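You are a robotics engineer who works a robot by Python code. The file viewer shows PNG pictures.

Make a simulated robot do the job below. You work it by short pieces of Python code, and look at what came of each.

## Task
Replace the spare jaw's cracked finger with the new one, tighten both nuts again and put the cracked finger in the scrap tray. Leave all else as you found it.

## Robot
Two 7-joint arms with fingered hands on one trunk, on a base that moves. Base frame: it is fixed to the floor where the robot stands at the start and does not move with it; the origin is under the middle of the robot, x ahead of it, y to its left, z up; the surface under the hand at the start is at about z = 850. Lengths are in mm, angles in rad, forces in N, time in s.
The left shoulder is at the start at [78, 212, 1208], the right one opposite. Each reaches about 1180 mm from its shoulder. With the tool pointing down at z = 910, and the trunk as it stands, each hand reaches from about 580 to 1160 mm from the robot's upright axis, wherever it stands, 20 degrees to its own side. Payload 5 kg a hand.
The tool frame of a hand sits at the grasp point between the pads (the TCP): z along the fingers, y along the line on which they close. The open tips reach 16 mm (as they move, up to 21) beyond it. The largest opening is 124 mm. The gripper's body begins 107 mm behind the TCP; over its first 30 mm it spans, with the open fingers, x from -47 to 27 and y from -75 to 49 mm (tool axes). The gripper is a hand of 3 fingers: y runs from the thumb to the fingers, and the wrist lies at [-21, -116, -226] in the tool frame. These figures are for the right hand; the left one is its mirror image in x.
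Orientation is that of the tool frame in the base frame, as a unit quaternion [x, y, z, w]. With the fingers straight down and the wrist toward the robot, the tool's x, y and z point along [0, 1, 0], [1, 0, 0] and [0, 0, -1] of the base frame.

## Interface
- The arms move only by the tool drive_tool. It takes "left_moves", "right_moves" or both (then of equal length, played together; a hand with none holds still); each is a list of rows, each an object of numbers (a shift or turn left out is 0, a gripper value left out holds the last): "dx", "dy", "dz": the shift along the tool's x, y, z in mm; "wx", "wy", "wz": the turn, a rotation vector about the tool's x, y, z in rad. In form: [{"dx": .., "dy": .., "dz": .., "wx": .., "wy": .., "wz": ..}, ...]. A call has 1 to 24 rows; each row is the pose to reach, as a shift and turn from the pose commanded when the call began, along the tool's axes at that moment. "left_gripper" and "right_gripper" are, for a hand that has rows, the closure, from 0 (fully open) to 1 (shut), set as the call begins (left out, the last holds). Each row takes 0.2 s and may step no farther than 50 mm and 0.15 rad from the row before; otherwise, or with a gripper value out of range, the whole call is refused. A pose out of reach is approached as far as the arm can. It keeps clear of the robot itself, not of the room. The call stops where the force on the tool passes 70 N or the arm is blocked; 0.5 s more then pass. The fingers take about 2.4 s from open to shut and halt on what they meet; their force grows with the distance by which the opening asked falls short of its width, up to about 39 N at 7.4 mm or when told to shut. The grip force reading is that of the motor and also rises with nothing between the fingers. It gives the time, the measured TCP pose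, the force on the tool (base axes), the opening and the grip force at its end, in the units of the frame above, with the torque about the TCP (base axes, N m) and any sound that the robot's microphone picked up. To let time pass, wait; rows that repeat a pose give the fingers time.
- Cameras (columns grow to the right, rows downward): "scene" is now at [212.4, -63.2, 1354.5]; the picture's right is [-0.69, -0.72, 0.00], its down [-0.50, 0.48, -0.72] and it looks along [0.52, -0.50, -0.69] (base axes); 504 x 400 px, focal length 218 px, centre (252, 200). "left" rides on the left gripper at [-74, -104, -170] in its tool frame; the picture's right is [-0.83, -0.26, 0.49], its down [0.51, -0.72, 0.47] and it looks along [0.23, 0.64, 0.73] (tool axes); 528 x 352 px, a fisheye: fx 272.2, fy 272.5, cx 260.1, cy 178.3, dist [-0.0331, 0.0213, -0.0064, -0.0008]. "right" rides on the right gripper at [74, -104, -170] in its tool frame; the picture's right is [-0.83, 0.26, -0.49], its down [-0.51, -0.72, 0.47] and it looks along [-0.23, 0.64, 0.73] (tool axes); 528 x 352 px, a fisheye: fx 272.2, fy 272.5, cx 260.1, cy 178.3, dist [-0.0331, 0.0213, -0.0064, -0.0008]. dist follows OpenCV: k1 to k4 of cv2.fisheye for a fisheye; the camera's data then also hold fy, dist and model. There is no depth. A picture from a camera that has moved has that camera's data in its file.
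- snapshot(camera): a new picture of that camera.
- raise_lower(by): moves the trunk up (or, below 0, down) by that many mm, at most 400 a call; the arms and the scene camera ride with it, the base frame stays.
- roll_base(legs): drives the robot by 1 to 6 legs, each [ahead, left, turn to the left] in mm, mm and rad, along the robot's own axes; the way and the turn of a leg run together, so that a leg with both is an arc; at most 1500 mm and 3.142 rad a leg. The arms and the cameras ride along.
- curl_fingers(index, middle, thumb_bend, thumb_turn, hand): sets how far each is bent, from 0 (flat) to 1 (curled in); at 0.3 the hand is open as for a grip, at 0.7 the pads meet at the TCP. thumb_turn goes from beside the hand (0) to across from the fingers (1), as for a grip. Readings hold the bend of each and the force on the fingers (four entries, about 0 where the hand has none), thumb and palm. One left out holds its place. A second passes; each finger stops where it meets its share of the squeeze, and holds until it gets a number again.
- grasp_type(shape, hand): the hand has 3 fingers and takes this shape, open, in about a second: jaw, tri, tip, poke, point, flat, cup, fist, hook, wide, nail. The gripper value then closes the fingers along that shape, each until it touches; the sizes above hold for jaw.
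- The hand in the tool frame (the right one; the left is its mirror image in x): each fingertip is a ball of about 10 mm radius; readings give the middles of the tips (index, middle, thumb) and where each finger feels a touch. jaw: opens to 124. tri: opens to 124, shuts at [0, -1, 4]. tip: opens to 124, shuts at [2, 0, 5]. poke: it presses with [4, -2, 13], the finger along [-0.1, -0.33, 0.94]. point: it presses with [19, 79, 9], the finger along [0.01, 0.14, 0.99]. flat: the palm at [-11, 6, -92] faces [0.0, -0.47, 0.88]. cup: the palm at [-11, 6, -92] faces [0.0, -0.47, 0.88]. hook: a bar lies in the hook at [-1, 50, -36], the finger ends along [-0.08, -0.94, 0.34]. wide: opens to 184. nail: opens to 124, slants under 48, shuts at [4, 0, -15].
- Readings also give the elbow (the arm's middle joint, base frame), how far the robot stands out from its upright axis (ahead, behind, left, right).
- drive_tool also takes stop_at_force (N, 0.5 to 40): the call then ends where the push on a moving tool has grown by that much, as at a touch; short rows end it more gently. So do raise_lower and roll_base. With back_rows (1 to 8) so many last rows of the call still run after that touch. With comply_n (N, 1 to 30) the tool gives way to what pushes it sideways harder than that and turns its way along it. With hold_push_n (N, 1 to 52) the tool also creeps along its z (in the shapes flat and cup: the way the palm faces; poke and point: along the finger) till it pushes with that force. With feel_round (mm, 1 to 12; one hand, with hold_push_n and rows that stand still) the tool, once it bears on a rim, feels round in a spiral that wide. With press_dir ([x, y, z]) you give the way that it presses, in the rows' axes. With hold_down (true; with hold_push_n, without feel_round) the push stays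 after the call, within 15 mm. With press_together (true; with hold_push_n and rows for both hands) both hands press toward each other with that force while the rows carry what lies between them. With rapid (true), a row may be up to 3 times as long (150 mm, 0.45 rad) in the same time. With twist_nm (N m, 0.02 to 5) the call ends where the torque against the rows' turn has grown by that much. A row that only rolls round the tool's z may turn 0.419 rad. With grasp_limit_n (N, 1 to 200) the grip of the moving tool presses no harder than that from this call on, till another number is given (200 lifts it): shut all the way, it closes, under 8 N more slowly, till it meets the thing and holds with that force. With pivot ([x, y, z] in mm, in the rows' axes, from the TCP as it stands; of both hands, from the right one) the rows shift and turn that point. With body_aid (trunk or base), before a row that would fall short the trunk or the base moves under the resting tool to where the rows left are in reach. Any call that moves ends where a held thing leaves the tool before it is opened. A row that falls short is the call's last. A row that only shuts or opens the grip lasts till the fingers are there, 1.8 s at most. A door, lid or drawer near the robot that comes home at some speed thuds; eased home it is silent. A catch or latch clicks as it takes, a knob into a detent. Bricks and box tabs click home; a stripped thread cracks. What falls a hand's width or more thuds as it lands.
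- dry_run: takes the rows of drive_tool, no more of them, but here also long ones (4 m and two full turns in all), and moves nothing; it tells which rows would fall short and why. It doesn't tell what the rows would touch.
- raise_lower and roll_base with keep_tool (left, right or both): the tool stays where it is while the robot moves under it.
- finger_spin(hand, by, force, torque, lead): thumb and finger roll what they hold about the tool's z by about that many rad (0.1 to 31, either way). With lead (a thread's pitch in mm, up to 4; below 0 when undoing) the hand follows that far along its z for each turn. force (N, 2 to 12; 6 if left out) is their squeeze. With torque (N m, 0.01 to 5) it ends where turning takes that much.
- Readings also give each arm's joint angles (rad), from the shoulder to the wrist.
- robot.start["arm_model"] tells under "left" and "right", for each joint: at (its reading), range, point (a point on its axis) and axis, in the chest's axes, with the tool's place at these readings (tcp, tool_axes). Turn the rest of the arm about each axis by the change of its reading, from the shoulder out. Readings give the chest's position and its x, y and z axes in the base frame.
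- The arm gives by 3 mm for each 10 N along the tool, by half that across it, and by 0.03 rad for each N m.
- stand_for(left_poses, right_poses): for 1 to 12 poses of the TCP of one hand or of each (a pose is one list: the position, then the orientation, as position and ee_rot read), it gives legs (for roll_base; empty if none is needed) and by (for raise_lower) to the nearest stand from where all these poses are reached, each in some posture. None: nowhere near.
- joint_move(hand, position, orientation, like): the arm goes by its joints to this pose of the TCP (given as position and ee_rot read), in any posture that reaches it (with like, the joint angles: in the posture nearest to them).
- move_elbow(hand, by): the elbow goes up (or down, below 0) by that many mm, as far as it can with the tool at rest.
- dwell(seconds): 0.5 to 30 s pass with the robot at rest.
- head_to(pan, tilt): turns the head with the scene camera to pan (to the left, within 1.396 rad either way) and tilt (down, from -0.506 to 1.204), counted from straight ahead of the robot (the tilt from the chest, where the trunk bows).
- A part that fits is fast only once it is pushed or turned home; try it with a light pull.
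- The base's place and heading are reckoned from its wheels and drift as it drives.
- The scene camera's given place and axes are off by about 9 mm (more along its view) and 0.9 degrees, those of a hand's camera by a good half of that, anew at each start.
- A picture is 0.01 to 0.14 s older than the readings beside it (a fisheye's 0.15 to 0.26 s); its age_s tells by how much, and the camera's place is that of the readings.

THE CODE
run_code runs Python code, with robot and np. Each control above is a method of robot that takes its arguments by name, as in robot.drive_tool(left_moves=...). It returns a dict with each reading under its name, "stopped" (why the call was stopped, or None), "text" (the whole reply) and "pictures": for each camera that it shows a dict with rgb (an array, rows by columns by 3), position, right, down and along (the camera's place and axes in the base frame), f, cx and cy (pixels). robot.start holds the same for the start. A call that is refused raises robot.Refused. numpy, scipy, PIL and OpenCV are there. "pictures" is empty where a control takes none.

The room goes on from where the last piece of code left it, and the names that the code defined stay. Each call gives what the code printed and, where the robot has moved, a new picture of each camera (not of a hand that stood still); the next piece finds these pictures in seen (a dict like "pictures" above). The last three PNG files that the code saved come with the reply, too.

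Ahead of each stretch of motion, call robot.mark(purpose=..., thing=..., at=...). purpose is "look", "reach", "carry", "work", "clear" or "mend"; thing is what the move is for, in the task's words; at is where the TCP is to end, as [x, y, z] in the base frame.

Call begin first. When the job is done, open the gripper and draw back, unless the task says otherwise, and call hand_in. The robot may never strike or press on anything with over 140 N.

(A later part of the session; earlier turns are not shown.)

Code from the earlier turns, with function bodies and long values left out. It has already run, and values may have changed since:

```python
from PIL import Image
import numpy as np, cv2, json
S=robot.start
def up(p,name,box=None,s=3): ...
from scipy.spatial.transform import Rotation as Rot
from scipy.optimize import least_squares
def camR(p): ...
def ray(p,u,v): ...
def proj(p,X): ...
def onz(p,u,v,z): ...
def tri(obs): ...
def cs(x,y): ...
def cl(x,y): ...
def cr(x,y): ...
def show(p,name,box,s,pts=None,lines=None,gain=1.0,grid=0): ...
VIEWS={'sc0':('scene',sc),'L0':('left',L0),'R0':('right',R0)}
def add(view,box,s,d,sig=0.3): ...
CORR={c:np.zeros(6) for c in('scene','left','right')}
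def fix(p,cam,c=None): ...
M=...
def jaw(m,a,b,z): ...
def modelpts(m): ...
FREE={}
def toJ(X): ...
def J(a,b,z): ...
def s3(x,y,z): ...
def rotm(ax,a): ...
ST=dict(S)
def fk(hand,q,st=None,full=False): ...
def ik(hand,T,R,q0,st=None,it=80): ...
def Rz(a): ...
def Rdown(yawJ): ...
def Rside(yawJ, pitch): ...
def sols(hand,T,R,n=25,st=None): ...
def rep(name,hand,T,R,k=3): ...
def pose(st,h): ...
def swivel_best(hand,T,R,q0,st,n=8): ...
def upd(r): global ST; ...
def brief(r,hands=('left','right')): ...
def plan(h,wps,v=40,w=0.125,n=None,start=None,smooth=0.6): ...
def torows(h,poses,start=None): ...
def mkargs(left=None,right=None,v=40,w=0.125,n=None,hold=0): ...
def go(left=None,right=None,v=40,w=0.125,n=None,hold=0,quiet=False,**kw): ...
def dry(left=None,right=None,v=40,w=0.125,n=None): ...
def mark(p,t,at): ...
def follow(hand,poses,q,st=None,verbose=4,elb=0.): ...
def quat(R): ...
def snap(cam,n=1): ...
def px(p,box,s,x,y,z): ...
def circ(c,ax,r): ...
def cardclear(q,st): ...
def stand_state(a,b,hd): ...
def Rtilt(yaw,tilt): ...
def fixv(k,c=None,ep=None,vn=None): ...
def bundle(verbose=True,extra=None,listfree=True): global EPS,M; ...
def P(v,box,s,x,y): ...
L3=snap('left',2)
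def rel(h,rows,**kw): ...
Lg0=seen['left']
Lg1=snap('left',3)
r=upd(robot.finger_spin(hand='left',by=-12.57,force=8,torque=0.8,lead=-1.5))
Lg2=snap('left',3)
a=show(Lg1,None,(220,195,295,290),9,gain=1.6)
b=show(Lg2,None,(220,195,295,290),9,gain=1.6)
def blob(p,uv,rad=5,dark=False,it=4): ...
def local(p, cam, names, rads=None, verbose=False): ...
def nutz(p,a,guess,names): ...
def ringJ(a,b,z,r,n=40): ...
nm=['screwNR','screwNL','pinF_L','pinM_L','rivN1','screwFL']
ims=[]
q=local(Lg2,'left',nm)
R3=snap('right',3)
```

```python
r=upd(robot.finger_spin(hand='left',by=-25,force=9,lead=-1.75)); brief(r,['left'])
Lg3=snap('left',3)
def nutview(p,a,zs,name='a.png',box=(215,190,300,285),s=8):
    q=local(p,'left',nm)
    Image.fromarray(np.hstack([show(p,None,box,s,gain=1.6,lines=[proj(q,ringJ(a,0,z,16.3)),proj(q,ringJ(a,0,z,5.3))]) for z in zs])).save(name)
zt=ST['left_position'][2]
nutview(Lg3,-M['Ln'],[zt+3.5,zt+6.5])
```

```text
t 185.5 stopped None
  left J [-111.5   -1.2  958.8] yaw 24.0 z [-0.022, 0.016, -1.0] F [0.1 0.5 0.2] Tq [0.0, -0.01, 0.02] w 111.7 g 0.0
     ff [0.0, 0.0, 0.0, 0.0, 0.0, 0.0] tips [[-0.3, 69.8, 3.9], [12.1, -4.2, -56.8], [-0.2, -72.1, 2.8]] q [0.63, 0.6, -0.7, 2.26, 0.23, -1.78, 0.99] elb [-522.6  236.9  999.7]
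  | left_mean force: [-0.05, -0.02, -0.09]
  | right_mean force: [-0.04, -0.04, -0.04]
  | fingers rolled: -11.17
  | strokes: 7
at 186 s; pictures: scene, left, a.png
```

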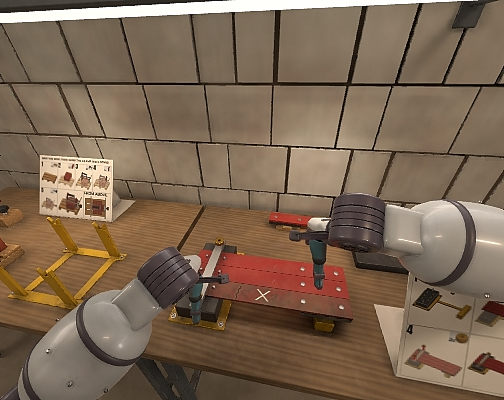

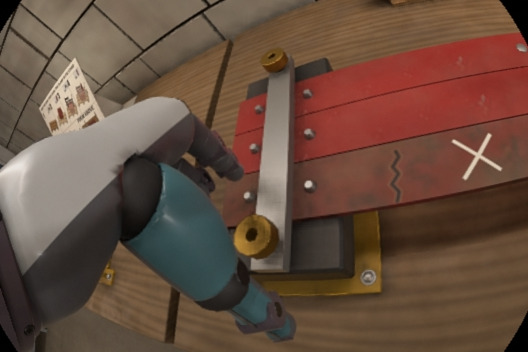

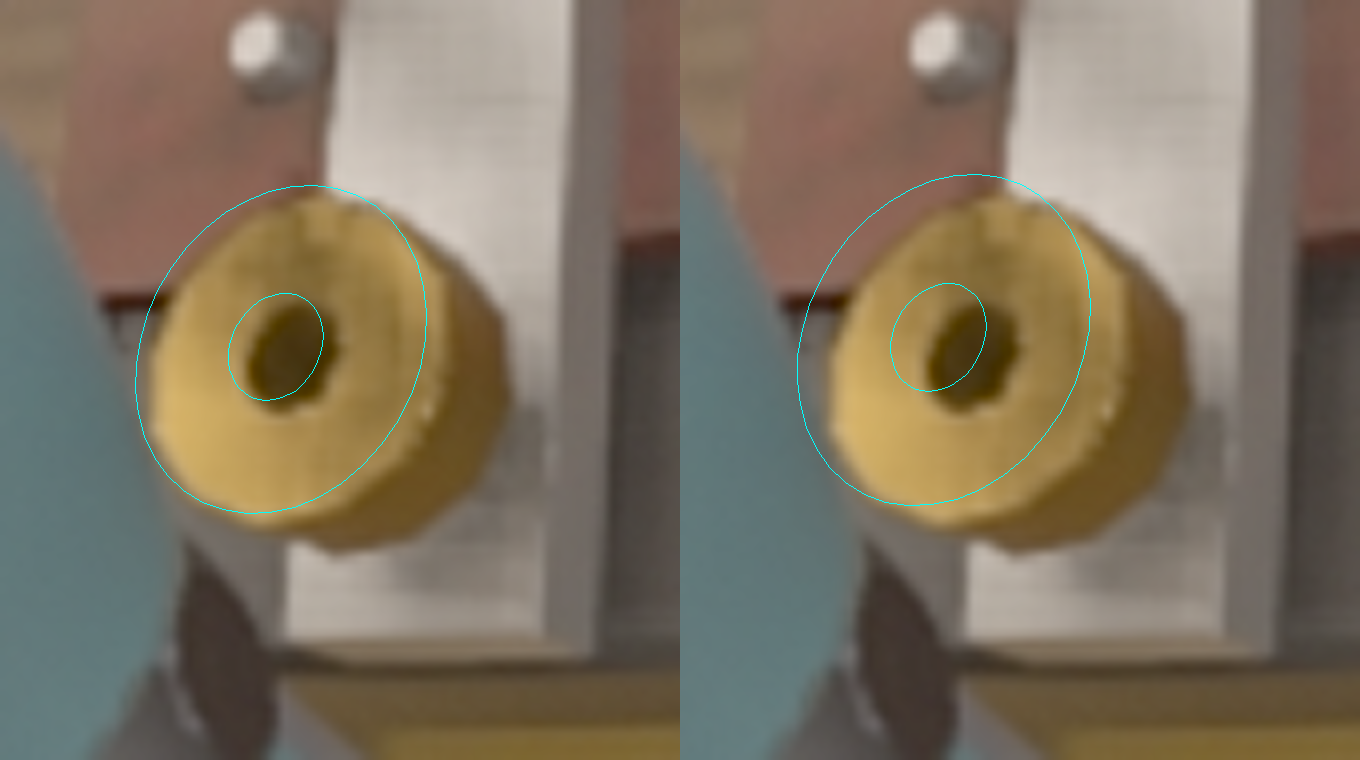

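```python
def boxJ(a0,a1,b0,b1,z): return [J(a,b,z) for a,b in [(a0+(a1-a0)*t,b0) for t in np.linspace(0,1,12)]+[(a1,b0+(b1-b0)*t) for t in np.linspace(0,1,12)]+[(a1+(a0-a1)*t,b1) for t in np.linspace(0,1,12)]+[(a0,b1+(b0-b1)*t) for t in np.linspace(0,1,12)]]
pts=modelpts(M); pts.update(FREE)
q=fix(Lg3,'left')
show(Lg3,'a.png',(215,35,400,305),5,pts=proj(q,list(pts.values())),lines=[proj(q,boxJ(-135,135,-15,15,934)),proj(q,boxJ(-135,135,-15,15,919)),proj(q,ringJ(M['Ln'],0,955,16.3)),proj(q,ringJ(M['Ln'],0,941,16.3))],gain=1.4)
show(Lg3,'b.png',(215,35,400,305),5,gain=1.6)
```

```text
at 186 s; pictures: a.png, b.png
```

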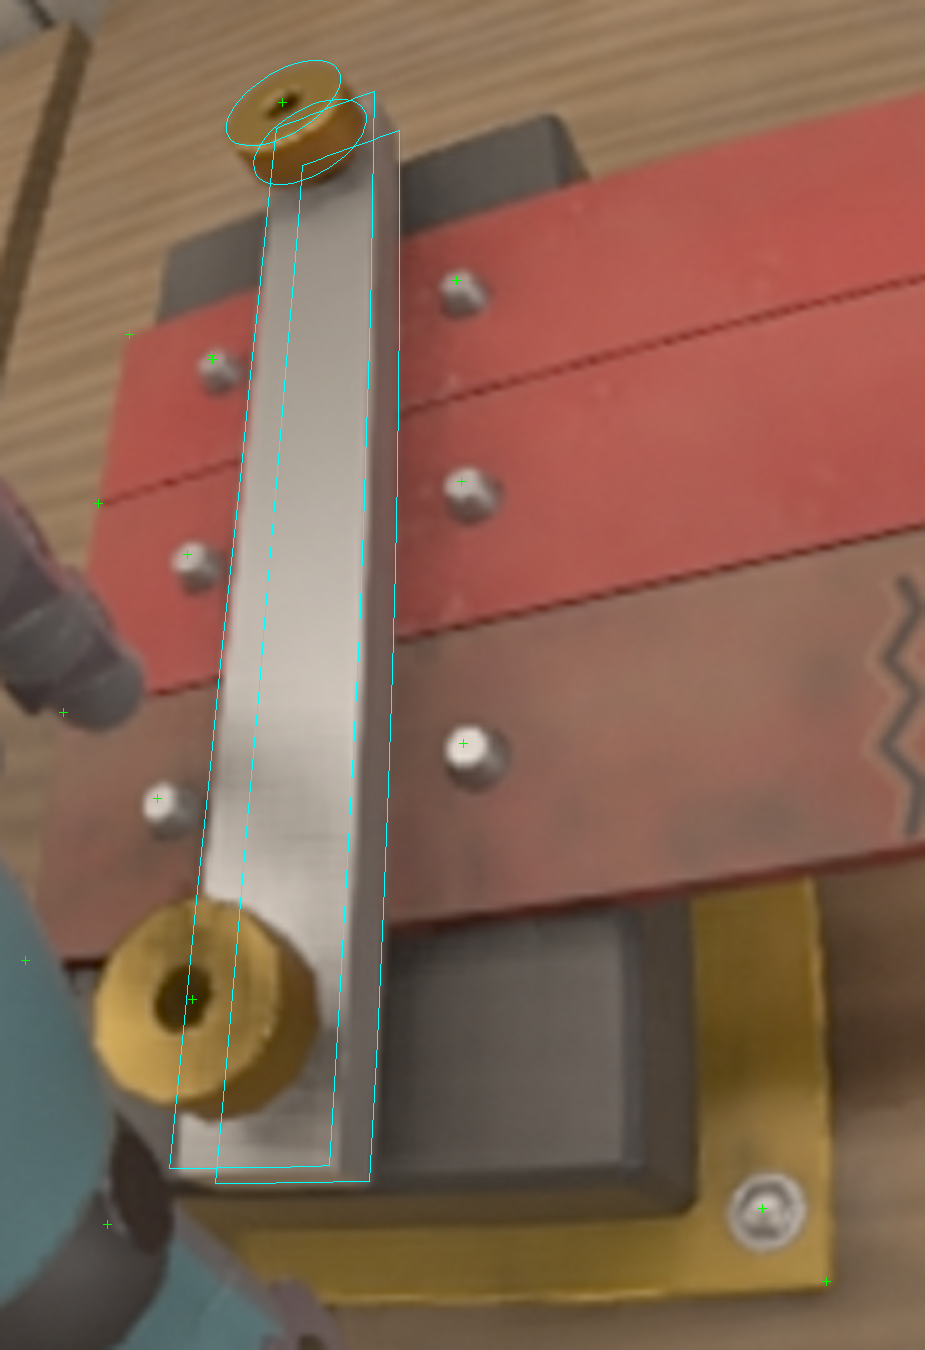

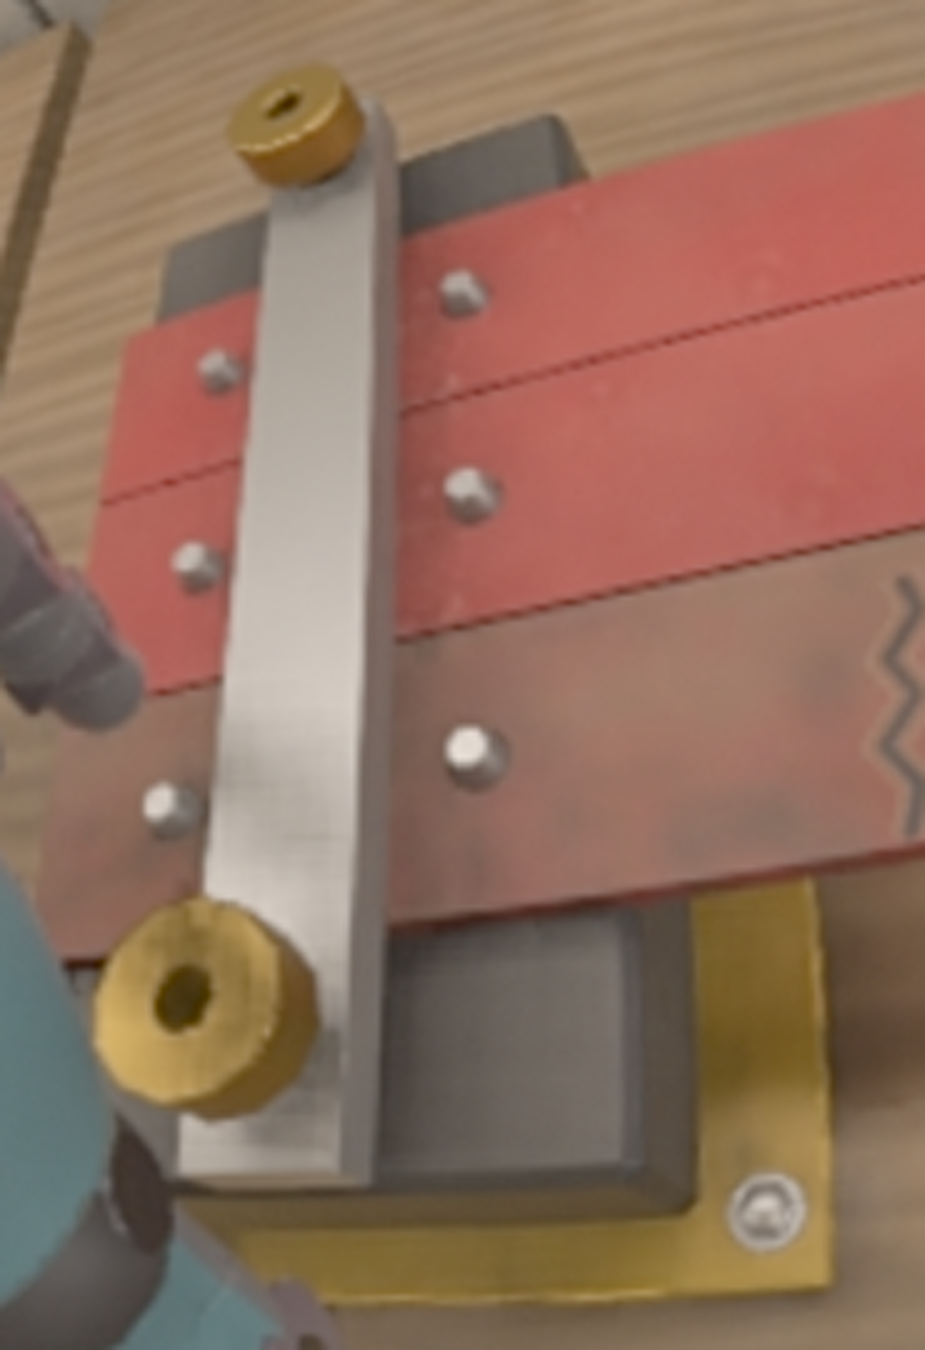

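```python
for nme,a in(('N',-112),('F',112)):
    q=np.array(ST['left_joint angles'])
    if nme=='F': q=follow('left',plan('left',[(J(112,0,955),Rdown(24))]),q,None,0)[-1]
    print(nme); follow('left',[(J(a,0,955),Rdown(y)) for y in range(30,-181,-10)],q,None,3)
rows=[{'wz':0.35*(i+1)} for i in range(8)]
print(robot.dry_run(left_moves=rows)['text'][:400])
```

```text
N
0 True [0.65, 0.62, -0.75, 2.26, 0.21, -1.81, 1.13] mg 0.20 [-518.1  242.7 1008.3]
3 True [0.74, 0.84, -0.84, 2.26, 0.53, -1.39, 0.81] mg 0.26 [-540.9  318.9 1081.7]
6 True [0.86, 0.95, -0.92, 2.17, 0.93, -1.09, 0.26] mg 0.35 [-544.2  353.5 1134.3]
9 True [0.98, 0.94, -1.0, 2.02, 1.39, -1.06, -0.44] mg 0.49 [-518.   358.7 1157.8]
12 True [1.08, 0.86, -1.06, 1.86, 1.69, -1.28, -1.02] mg 0.65 [-470.6  342.7 1160.5]
15 True [1.21, 0.76, -1.19, 1.73, 1.82, -1.54, -1.47] mg 0.46 [-413.4  321.  1176.4]
18 True [1.42, 0.68, -1.46, 1.66, 1.9, -1.7, -1.89] mg 0.31 [-354.7  301.9 1227.6]
21 True [1.64, 0.58, -1.76, 1.67, 1.91, -1.75, -2.31] mg 0.25 [-303.8  275.4 1296.7]
F
0 True [1.09, 0.47, -1.01, 1.68, 0.38, -1.55, 1.16] mg 0.45 [-350.4  217.8 1098.9]
3 True [1.14, 0.59, -1.07, 1.68, 0.67, -1.21, 0.7] mg 0.79 [-371.4  263.6 1130.4]
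6 True [1.21, 0.63, -1.12, 1.57, 1.1, -1.01, 0.04] mg 0.94 [-370.   280.9 1158.4]
9 True [1.26, 0.58, -1.12, 1.37, 1.53, -1.11, -0.7] mg 0.90 [-342.9  264.4 1170.4]
12 True [1.33, 0.46, -1.14, 1.13, 1.74, -1.4, -1.3] mg 0.61 [-296.3  223.4 1185.2]
15 True [1.44, 0.32, -1.28, 0.88, 1.84, -1.68, -1.82] mg 0.33 [-245.2  170.9 1221. ]
18 True [1.58, 0.18, -1.61, 0.69, 1.96, -1.84, -2.34] mg 0.17 [-204.9  113.9 1267.7]
21 True [1.69, 0.09, -1.96, 0.69, 2.03, -1.87, -2.83] mg 0.13 [-185.3   75.6 1307.7]
every row is in reach
left fingertips at the last pose, as now bent (base frame): [[492.0, -212.0, 955.0], [566.0, -195.0, 1014.0], [622.0, -155.0, 956.0]]
at 188 s; pictures: scene
```

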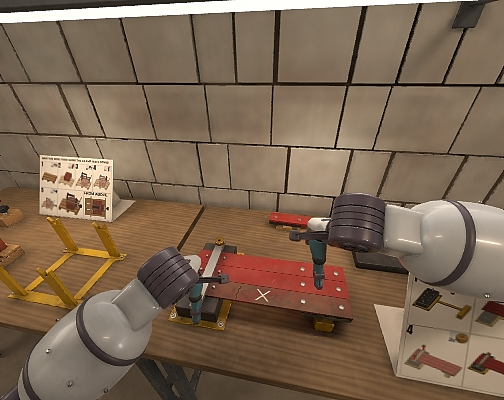

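```python
CMD={h:pose(ST,h) for h in('left','right')}
def extra(r,key):
    for l in r['text'].split('\n'):
        if l.startswith(key+':'): return l.split(':',1)[1].strip()
def toJv(v): return Rz(-M['yaw'])@np.array(v,float)
def yawJ(R): RJ=Rz(-M['yaw'])@R; return np.degrees(np.arctan2(RJ[1,1],RJ[0,1]))
def line(r,h):
    T,R=pose(r,h); mf=r.get(h+'_mean force')
    print('t%.0f'%r['t'],h[0],'J',toJ(T),'yaw %.1f'%yawJ(R),'tilt',np.round(np.degrees(toJv(R[:,2])[:2]),1),'F',toJv(r[h+'_ft_force']),('mF '+str(np.round(toJv(mf),2).tolist())) if mf is not None else '','Tq',np.round(toJv(r[h+'_wrist_torque']),2).tolist(),'w',r[h+'_width'],'g',r[h+'_grasp_force'],'touch',extra(r,h+'_touch'),'elz %.0f'%r[h+'_elbow'][2],('STOP '+str(r['stopped'])) if r['stopped'] else '')
    known=set(S.keys())|{'left_mean force','right_mean force','left_touch','right_touch'}
    for l in r['text'].split('\n'):
        if l.split(':')[0] not in known and 'joints allow' not in l: print('   |',l)
def sync(h,k=1.0):
    T,R=pose(ST,h); T0,R0_=CMD[h]
    CMD[h]=(T0+k*(T-T0),Rot.from_rotvec(k*Rot.from_matrix(R@R0_.T).as_rotvec()).as_matrix()@R0_)
def run(poses,quiet=False,**kw):   # poses: {hand:[(T,R),...]}
    A={h+'_moves':torows(h,p,CMD[h]) for h,p in poses.items()}
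    r=upd(robot.drive_tool(**A,**kw))
    for h,p in poses.items():
        CMD[h]=p[-1]
        if r['stopped'] or np.linalg.norm(pose(r,h)[0]-p[-1][0])>6: sync(h)
        if not quiet: line(r,h)
    return r
def mv(h,wps,v=40,w=0.125,n=None,hold=0,pre=0,**kw):
    p=plan(h,wps,v,w,n,start=CMD[h]); return run({h:[CMD[h]]*pre+p+[p[-1]]*hold},**kw)
def still(h,n=1,**kw): return run({h:[CMD[h]]*n},**kw)
def spinposes(h,dyaw,dz=0,step=0.33,T1=None):
    T0,R0_=CMD[h]; a=np.radians(dyaw); n=int(np.ceil(abs(a)/step+1.2))
    tt=np.linspace(0,n,400); vel=np.minimum(1,np.minimum(tt,n-tt)/1.2+1e-6); ss=np.r_[0,np.cumsum((vel[1:]+vel[:-1])/2)]; s=np.interp(np.arange(1,n+1),tt,ss/ss[-1])
    return [(T0+np.array([0,0,dz*x]),R0_@Rz(-a*x)) for x in s]
AX={'N':np.array([-111.8,-0.6]),'F':np.array([112.4,-0.6])}
TL=[]
def touchmid(r,h='left'):
    t=extra(r,h+'_touch')
    if not t: return None
    v=eval(t.replace(' -,',' None,').replace('[-,','[None,').replace(' -]',' None]'))
    if v[0] is None or v[2] is None: return None
    T,R=pose(r,h); return toJ(T+R@((np.array(v[0])+np.array(v[2]))/2))
ztop=959.3
mark('work','near nut',J(*AX['N'],ztop-3))
# square the tool up again while swinging back
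r=mv('left',[(J(*AX['N'],ztop-3),Rdown(-140))],w=0.14,left_gripper=0.63)
sync('left',.5)
r=still('left',left_gripper=1.0,grasp_limit_n=12); print(touchmid(r))
p=spinposes('left',150,0.63+1.5); r=run({'left':p+[p[-1]]*3}); print(touchmid(r))
```

```text
t193 l J [-112.4    0.5  956.2] yaw -140.0 tilt [ 0.2 -0.1] F [0.1 1.  0.1]  Tq [0.01, -0.01, 0.0] w 44.2 g 0.1 touch None elz 1148 
t195 l J [-113.2   -0.7  954.7] yaw -139.9 tilt [ 0.1 -0.1] F [-3.1  0.7  0.3] mF [-1.04, -0.57, 0.08] Tq [0.0, 0.09, 0.05] w 26.3 g 11.8 touch [[-0.2, 15.5, 5.6], -, [2.0, -18.4, 3.6]] elz 1149 
[-111.5   -0.5  950.1]
t197 l J [-112.3   -2.1  957. ] yaw 10.0 tilt [-0.1 -0.1] F [ 3.1 -6.1 -2.1] mF [4.43, -4.37, -2.41] Tq [-0.05, -0.06, -0.05] w 25.0 g 12.5 touch [[0.6, 17.3, 6.0], -, [0.4, -17.1, 2.7]] elz 1073 
[-112.3   -1.6  952.6]
at 197 s; pictures: scene, left
```

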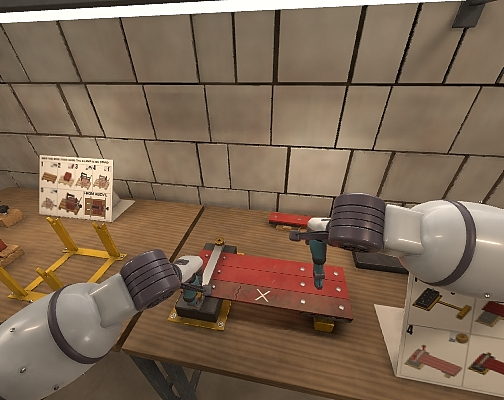

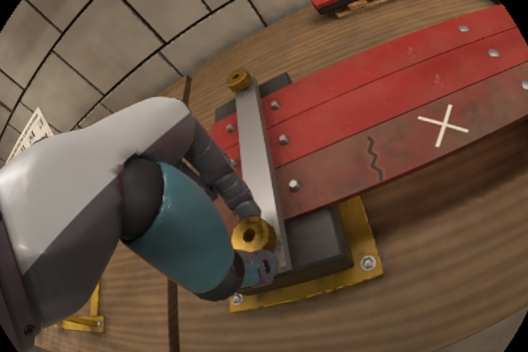

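```python
PULL=2.5
def undo_stroke(last,extra_prev,Y=150):
    F=toJv(last['left_mean force']); T0,R0_=CMD['left']
    sh=Rz(M['yaw'])@np.r_[np.clip(0.12*F[:2],-1,1),0]
    p=spinposes('left',-Y,-extra_prev,step=0.38); p=[(T+sh*min(1,(i+1)/3),R) for i,(T,R) in enumerate(p)]
    r=run({'left':[CMD['left']]+p},left_gripper=0.63,quiet=True)
    assert not r['stopped'],r['stopped']
    r=still('left',left_gripper=1.0,grasp_limit_n=12,quiet=True); m0=touchmid(r)
    p=spinposes('left',Y,1.5*Y/360); T1,R1_=p[-1]
    up_=(T1+[0,0,PULL],R1_); p[-1]=(T1+[0,0,PULL*.4],R1_)
    r=run({'left':p+[up_]*4}); print('    grip',m0,'end',touchmid(r),'cmd',toJ(CMD['left'][0]))
    return r
ep=1.5; nst=1
for i in range(5):
    r=undo_stroke(r,ep); ep=PULL; nst+=1
    if r['stopped'] or r['left_mean force'][2]>-2.0: break
print(nst)
```

```text
t207 l J [-111.8   -0.4  956.9] yaw 9.7 tilt [0.1 0.2] F [ 2.1  0.4 -4.9] mF [2.52, 0.01, -5.13] Tq [0.0, -0.03, 0.0] w 25.2 g 11.8 touch [[-1.5, 16.1, 4.5], -, [-0.7, -15.8, 3.3]] elz 1082 
    grip [-111.7   -0.3  951.1] end [-111.4   -1.5  953. ] cmd [-111.6   -0.6  960. ]
t215 l J [-111.6   -0.4  957.6] yaw 10.0 tilt [0.1 0.2] F [ 2.5 -1.6 -4.6] mF [2.91, -1.68, -3.74] Tq [-0.02, -0.01, -0.04] w 25.1 g 12.0 touch [[-2.5, 14.3, 5.1], -, [-0.3, -16.2, 3.3]] elz 1090 
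    grip [-112.1   -0.5  953. ] end [-112.3   -1.9  953.4] cmd [-111.3   -0.6  960.6]
t225 l J [-111.8   -0.3  958.8] yaw 10.0 tilt [-0.1 -0.1] F [-2.4  2.4 -1.5] mF [-2.77, 2.46, -2.14] Tq [0.01, 0.04, -0.02] w 29.8 g 12.3 touch [[-3.0, 16.5, 5.9], -, [1.2, -15.3, 3.3]] elz 1096 
    grip [-111.8   -1.5  954.1] end [-111.1   -1.   954.2] cmd [-110.9   -0.8  961.3]
t234 l J [-111.8   -0.9  961.6] yaw 9.9 tilt [0. 0.] F [ 0.8 -0.2 -0.7] mF [1.15, -0.17, -0.47] Tq [0.03, -0.03, 0.02] w 28.2 g 12.2 touch [[0.4, 17.0, 4.5], -, [-0.3, -17.3, 3.6]] elz 1103 
    grip [-112.     0.2  953.6] end [-112.    -0.9  957.6] cmd [-111.3   -0.5  961.9]
5
at 234 s; pictures: scene, left
```

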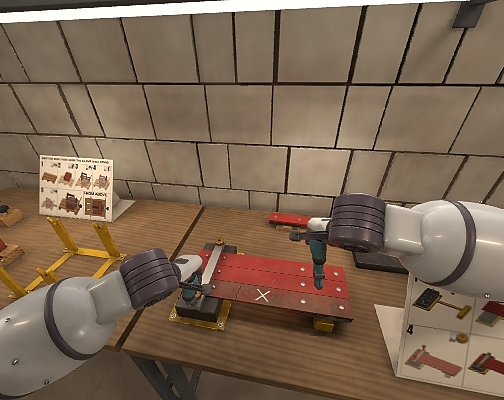

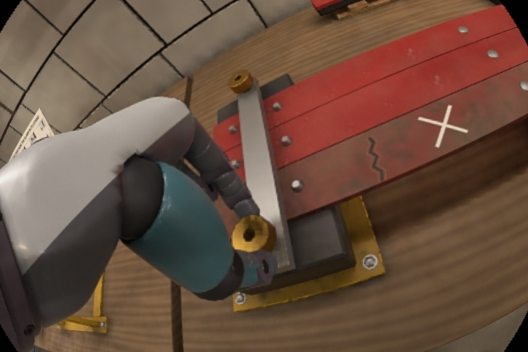

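```python
LnN_off=snap('left',3); OFF={'N':dict(T=pose(ST,'left'),cmd=CMD['left'],tips=ST['left_fingertips'])}
T0,R0_=CMD['left']
mark('carry','near nut',J(-110,138,870))
r=mv('left',[(T0+[0,0,5],None),(T0+[0,0,22],None)],n=4,hold=3,stop_at_force=4)
LnN_up=snap('left',3); scx=snap('scene',3)
a=show(LnN_off,None,(215,190,300,285),8,gain=1.6); b=show(LnN_up,None,(215,190,300,285),8,gain=1.6)
Image.fromarray(np.hstack([a,b])).save('a.png')
```

```text
t236 l J [-110.6    0.3  982.6] yaw 9.9 tilt [0. 0.] F [-0.6 -0.6 -1.1] mF [-0.19, 0.32, -0.89] Tq [-0.02, -0.03, 0.0] w 28.2 g 12.2 touch [[0.8, 17.0, 4.5], -, [0.7, -17.3, 3.8]] elz 1111
at 236 s; pictures: scene, left, a.png
```

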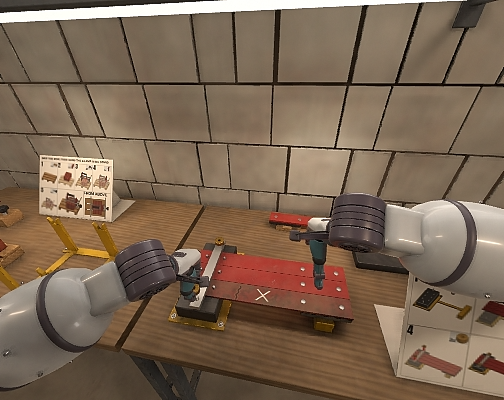

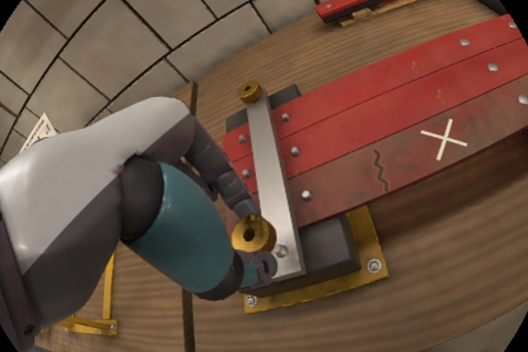

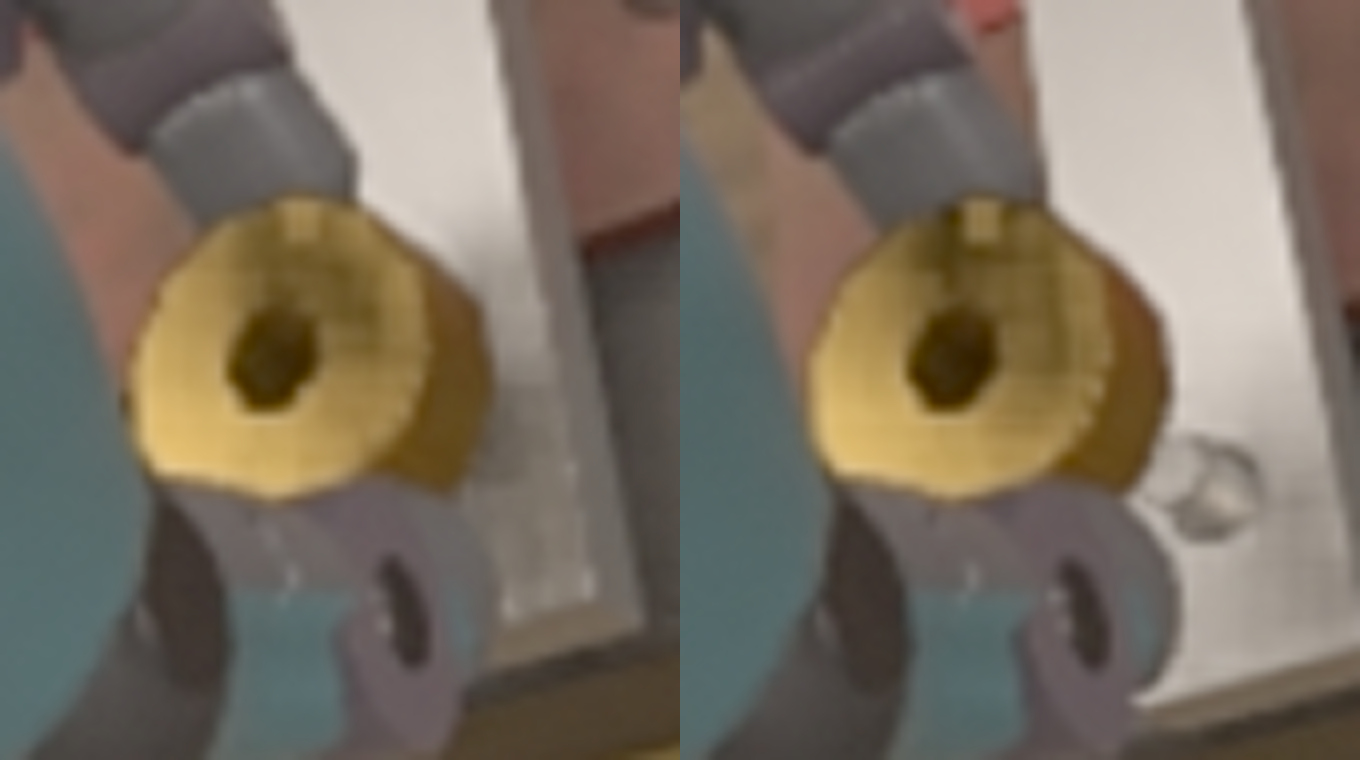

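```python
SPOT={'N':np.array([-110.,138.]),'F':np.array([205.,20.])}
r=mv('left',[(J(-110,100,985),Rdown(0)),(J(-110,138,950),Rdown(0)),(J(-110,138,880),Rdown(0))],v=35)
T0,R0_=CMD['left']
r=run({'left':[(T0-[0,0,2.5*(i+1)],R0_) for i in range(9)]},stop_at_force=2.0)
p=snap('left',3); scx=snap('scene',3)
show(p,'a.png',(200,170,330,300),8,gain=1.5); show(scx,'b.png',(110,270,220,370),9,gain=1.3)
```

```text
t238 l J [-110.3  137.7  879.8] yaw 0.1 tilt [-0.3  0. ] F [-0.8  0.4 -0.8]  Tq [-0.04, -0.0, 0.02] w 28.2 g 12.4 touch [[0.7, 17.5, 5.2], -, [-0.1, -16.8, 3.2]] elz 1156 
t239 l J [-111.7  139.8  869.7] yaw 0.1 tilt [-0.3  0. ] F [ 0.5  0.1 -1. ]  Tq [0.01, 0.01, 0.01] w 28.2 g 12.2 touch [[1.2, 16.1, 5.1], -, [-0.2, -17.6, 3.3]] elz 1153 STOP stopped in row 6 (left hand): the force on the tool changed by as much as was asked; the commanded pose now lies on the row's line, as far along as the tool got
   | stopped in row 6 (left hand): the force on the tool changed by as much as was asked; the commanded pose now lies on the row's line, as far along as the tool got
at 239 s; pictures: scene, left, a.png, b.png
```

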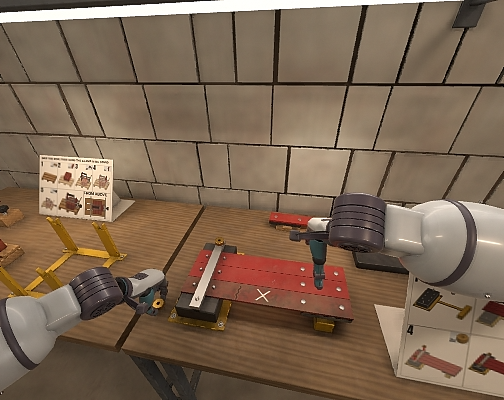

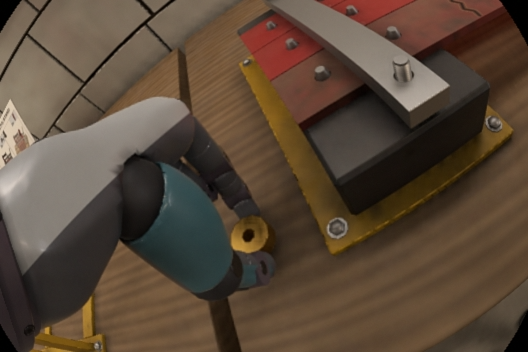

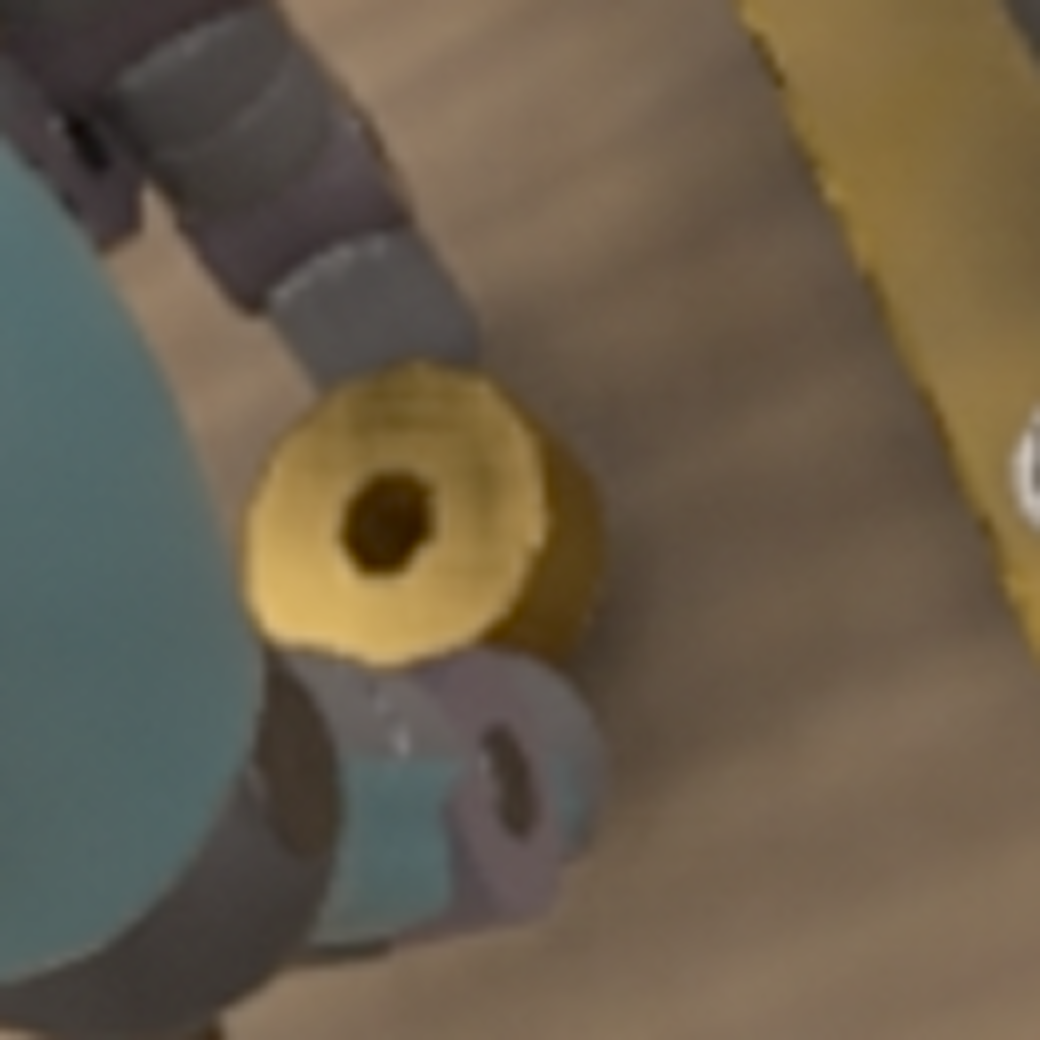

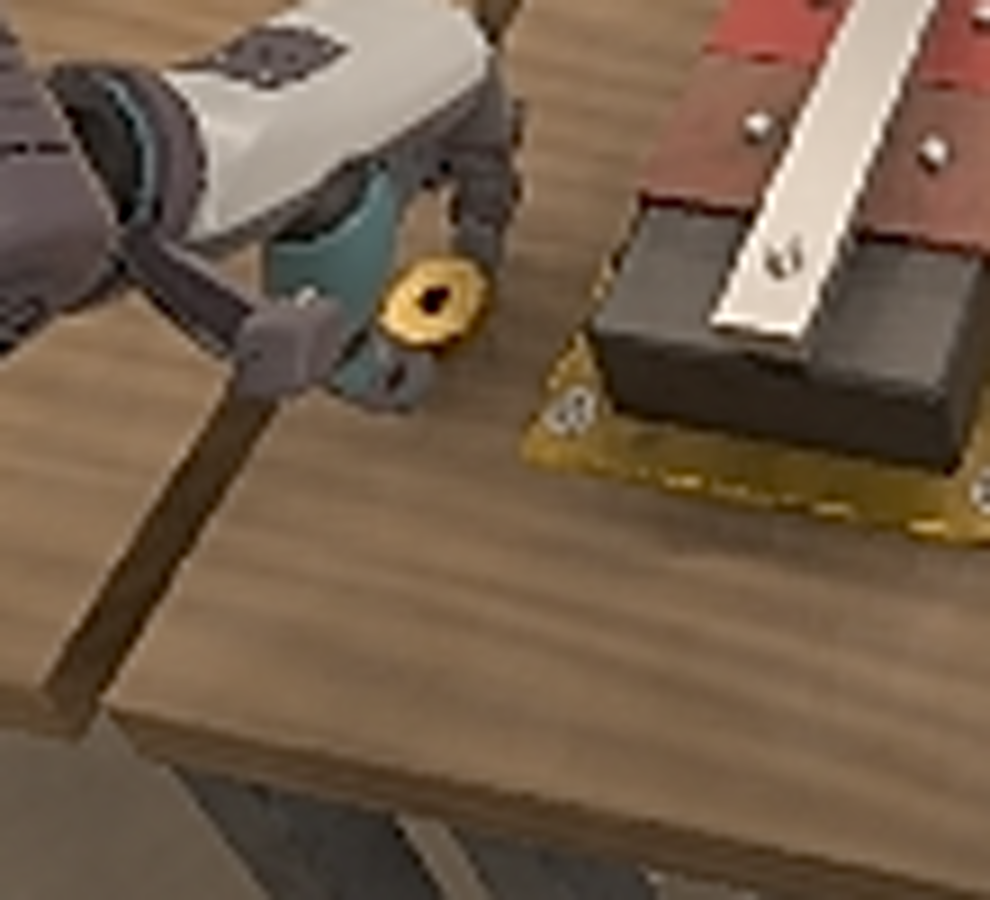

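```python
L4=p
CMD['left']=(J(-110,138,869.5),Rdown(0))
pts=modelpts(M); pts.update(FREE); q=fix(L4,'left')
show(L4,'a.png',(230,0,528,260),5,pts=proj(q,list(pts.values())),gain=1.5)
show(L4,'b.png',(300,15,460,135),9,gain=1.5)
```

```text
at 239 s; pictures: a.png, b.png
```

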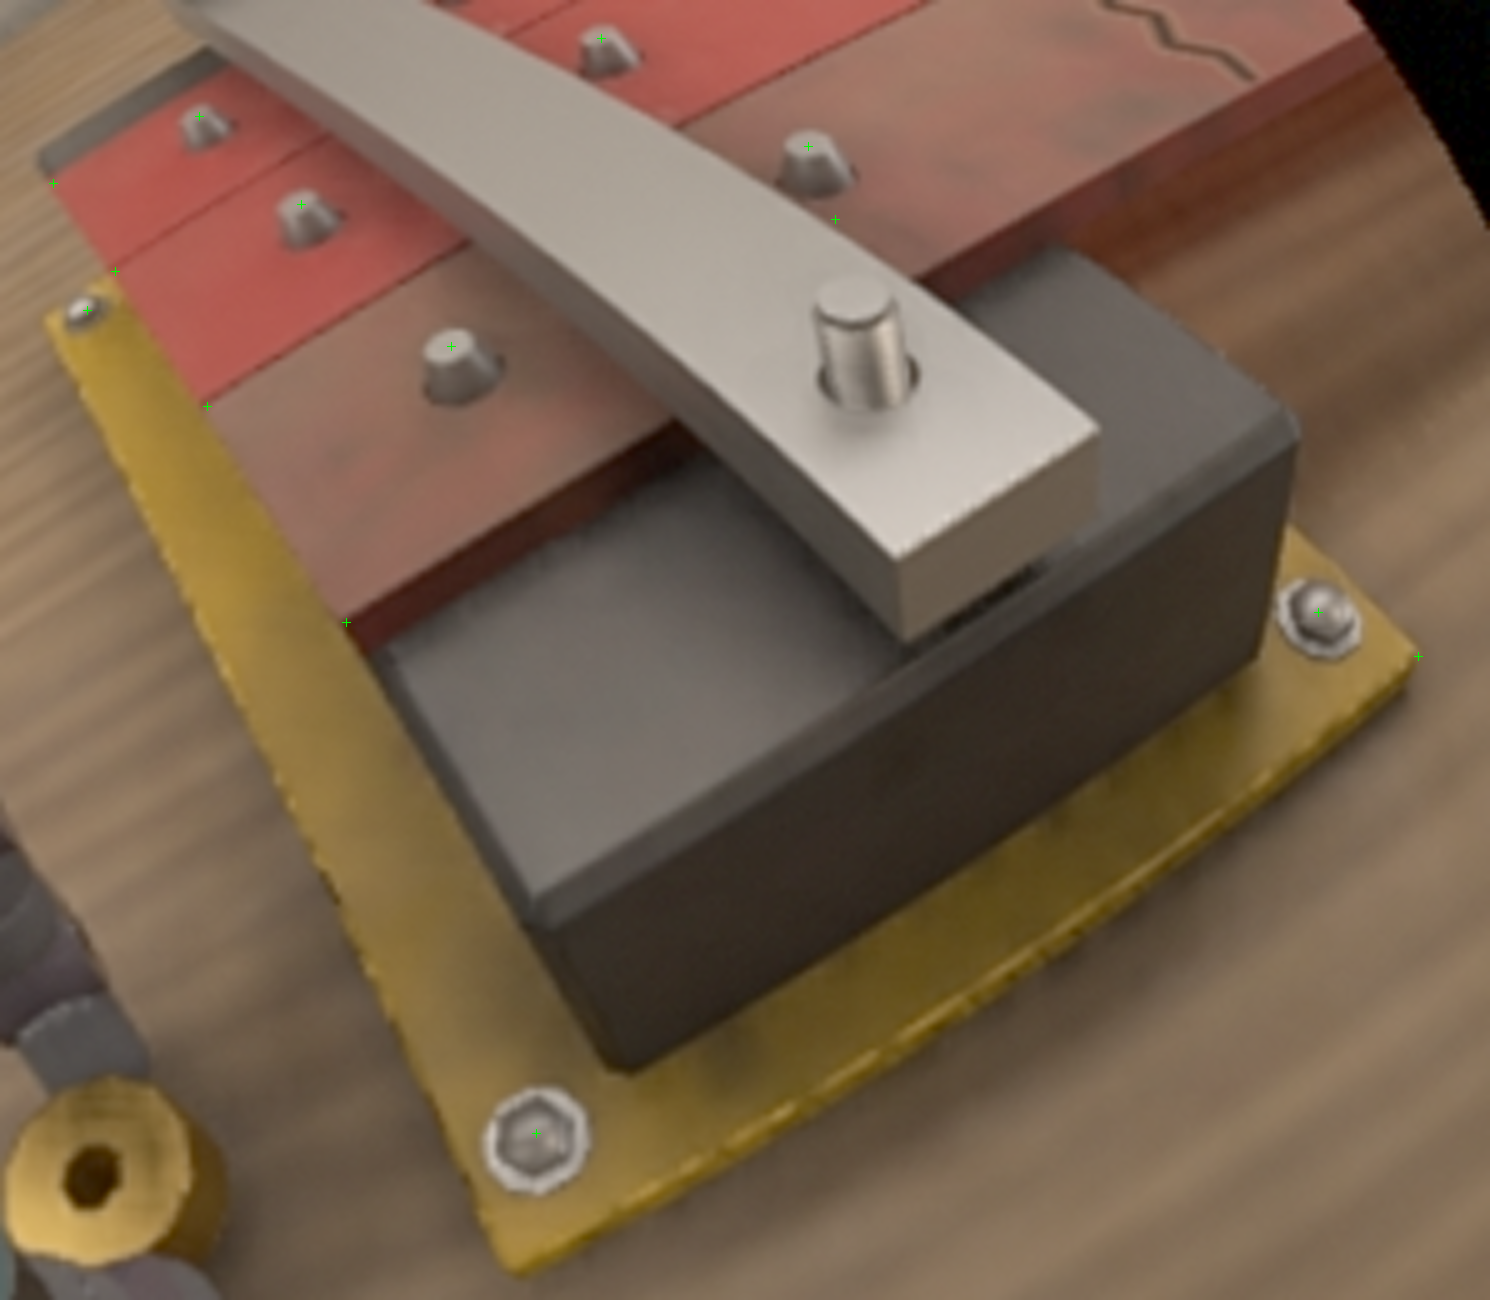

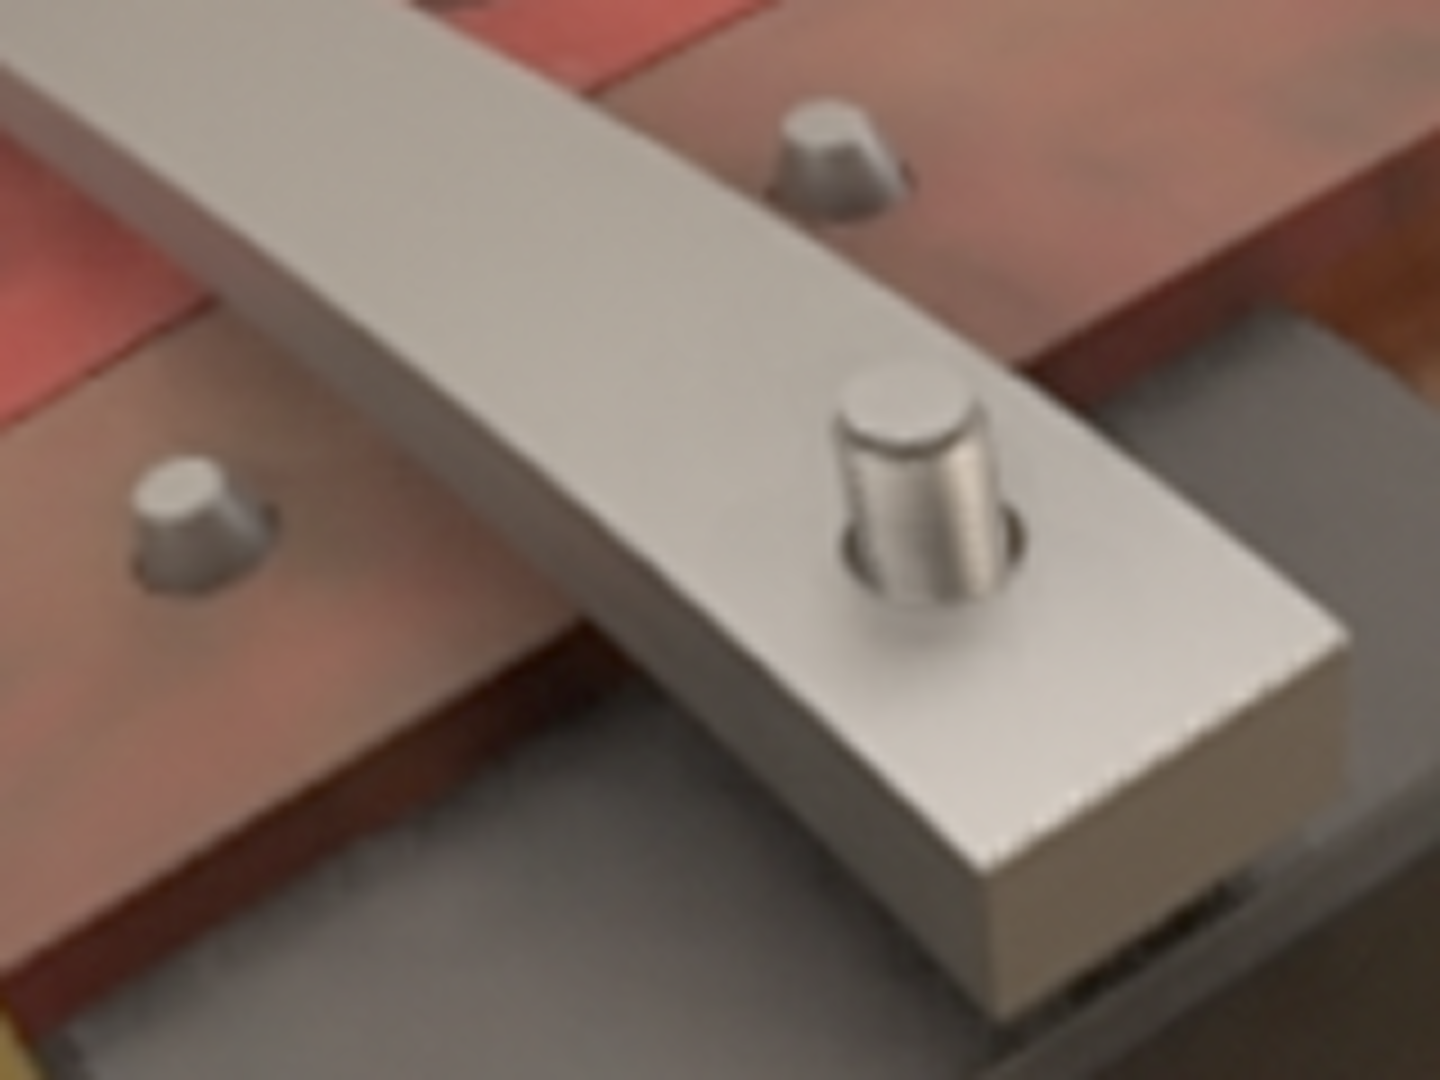

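```python
VIEWS['L4']=('left',L4); VIEWS['Lg3']=('left',Lg3)
add('L4',(230,0),5,{'pinF_L':(199,115),'pinM_L':(298,203),'pinM_R':(600,38),'screwFL':(86,309),'screwNL':(535,1136),'screwNR':(1319,611),'rootN':(344,620),'rootNM':(203,405),'rootMF':(113,272),'rootF':(49,182)},0.35)
add('L4',(300,15),9,{'pinN_L':(181,488),'pinN_R':(824,127)},0.25)
add('Lg3',(215,35),5,{'pinF_L':(214,364),'pinF_R':(457,286),'pinM_L':(190,560),'pinM_R':(463,487),'pinN_L':(160,803),'pinN_R':(466,747),'screwNR':(765,1211),'nutF':(283,105),'rootF':(128,339),'rootMF':(101,504)},0.3)
bundle(listfree=False)
q=fixv('L4')
def zat(q,box,s,x,y,a,b):
    uv=np.array([box[0]+x/s-.5,box[1]+y/s-.5]); zs=np.arange(840,990,.05); o=J(a,b,0)
    e=np.linalg.norm(proj(q,o+np.outer(zs,[0,0,1]))-uv,axis=1); return round(float(zs[e.argmin()]),1),round(float(e.min()),2)
B=(300,15)
print('stud top',zat(q,B,9,908,400,-M['Ln'],0),'bar hole',zat(q,B,9,932,546,-M['Ln'],0))
c=px(q,B,9,984,872,933); print('bar corner',c,px(q,B,9,1350,636,933),'bottom',zat(q,B,9,1000,1025,*c[:2]))
c=px(q,B,9,300,790,M['zt']); print('plate edge',c,'bottom',zat(q,B,9,318,858,*c[:2]))
c=px(q,(230,0),5,1200,122,M['zt']); print('plate edge',c,'bottom',zat(q,(230,0),5,1195,155,*c[:2]))
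print('stud d',np.linalg.norm(px(q,B,9,834,420,945)-px(q,B,9,992,405,945)),'hole d',np.linalg.norm(px(q,B,9,840,552,933)-px(q,B,9,1027,538,933)))
print('pin top d',np.linalg.norm(px(q,B,9,133,497,M['zp'])-px(q,B,9,229,478,M['zp'])),'pin hole d',np.linalg.norm(px(q,B,9,130,562,M['zt'])-px(q,B,9,280,520,M['zt'])))
```

```text
{'x0': (662.4, 0.5), 'y0': (-221.9, 0.5), 'yaw': (-0.3465, 0.002), 'Ln': (112.2, 0.3), 'zn': (954.9, 2.1), 'w': (59.1, 0.2), 'p': (32.5, 0.1), 'zp': (925.3, 2.1), 'r1': (-306.2, 0.7), 'r2': (-414.4, 1.0), 'zr': (919.9, 2.1), 'br': (66.1, 0.2), 'bt': (-440.5, 1.1), 'zt': (919.1, 2.1), 'sa': (135.2, 0.3), 's1': (-71.9, 0.3), 's2': (79.5, 0.3), 'zs': (861.5, 2.1)}
scene [ 0.9  2.7 16.2] [0.56, -0.22, 0.78]
left [ 0.9 -0.4  3. ] [-0.25, 0.26, 0.08]
right [ 6.7 -0.1 -0. ] [0.09, -0.13, 0.05]
ep [-0.7  2.4] 0.003663955141473326 rms 0.2208767372904135 [('L0', 'rootF', [-0.9, 0.4]), ('L0', 'plateNR', [-0.7, -0.7])]
stud top (944.2, 0.45) bar hole (932.5, 0.07)
bar corner [-135.4   14.7  933. ] [-135.3  -14.9  933. ] bottom (919.3, 0.1)
plate edge [-88.2  40.  919.1] bottom (912.3, 1.3)
plate edge [-88.7 -90.5 919.1] bottom (913.0, 1.22)
stud d 9.673348700208072 hole d 12.186328841595795
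pin top d 7.953278241843059 pin hole d 12.67445813978204
at 239 s; pictures: none, as the robot has not moved
```

```python
mark('clear','near nut',J(-110,138,900))
r=run({'left':[CMD['left']]*2+[(J(-110,138,z),Rdown(0)) for z in(873,885,900)]},left_gripper=0.6)
L5=snap('left',3); show(L5,'a.png',(220,190,340,310),8,gain=1.5)
mark('reach','far nut',J(*AX['F'],951.8))
r=mv('left',[(J(-90,130,985),Rdown(-15)),(J(AX['F'][0],AX['F'][1],990),Rdown(-110)),(J(*AX['F'],951.8),Rdown(-110))],w=0.135)
L6=snap('left',3); show(L6,'b.png',(200,170,330,300),7,gain=1.5,lines=[proj(fix(L6,'left'),ringJ(M['Ln'],0,955,16.3))])
```

```text
t242 l J [-110.7  137.6  899.1] yaw 0.1 tilt [-0.3  0. ] F [0.  0.  0.1]  Tq [-0.01, -0.03, -0.01] w 50.0 g 0.1 touch None elz 1162 
t246 l J [111.9   0.5 951.9] yaw -110.0 tilt [-0.  -0.2] F [ 0.1 -0.6  0.4]  Tq [-0.01, -0.0, -0.03] w 50.0 g 0.2 touch None elz 1185
at 246 s; pictures: scene, left, a.png, b.png
```

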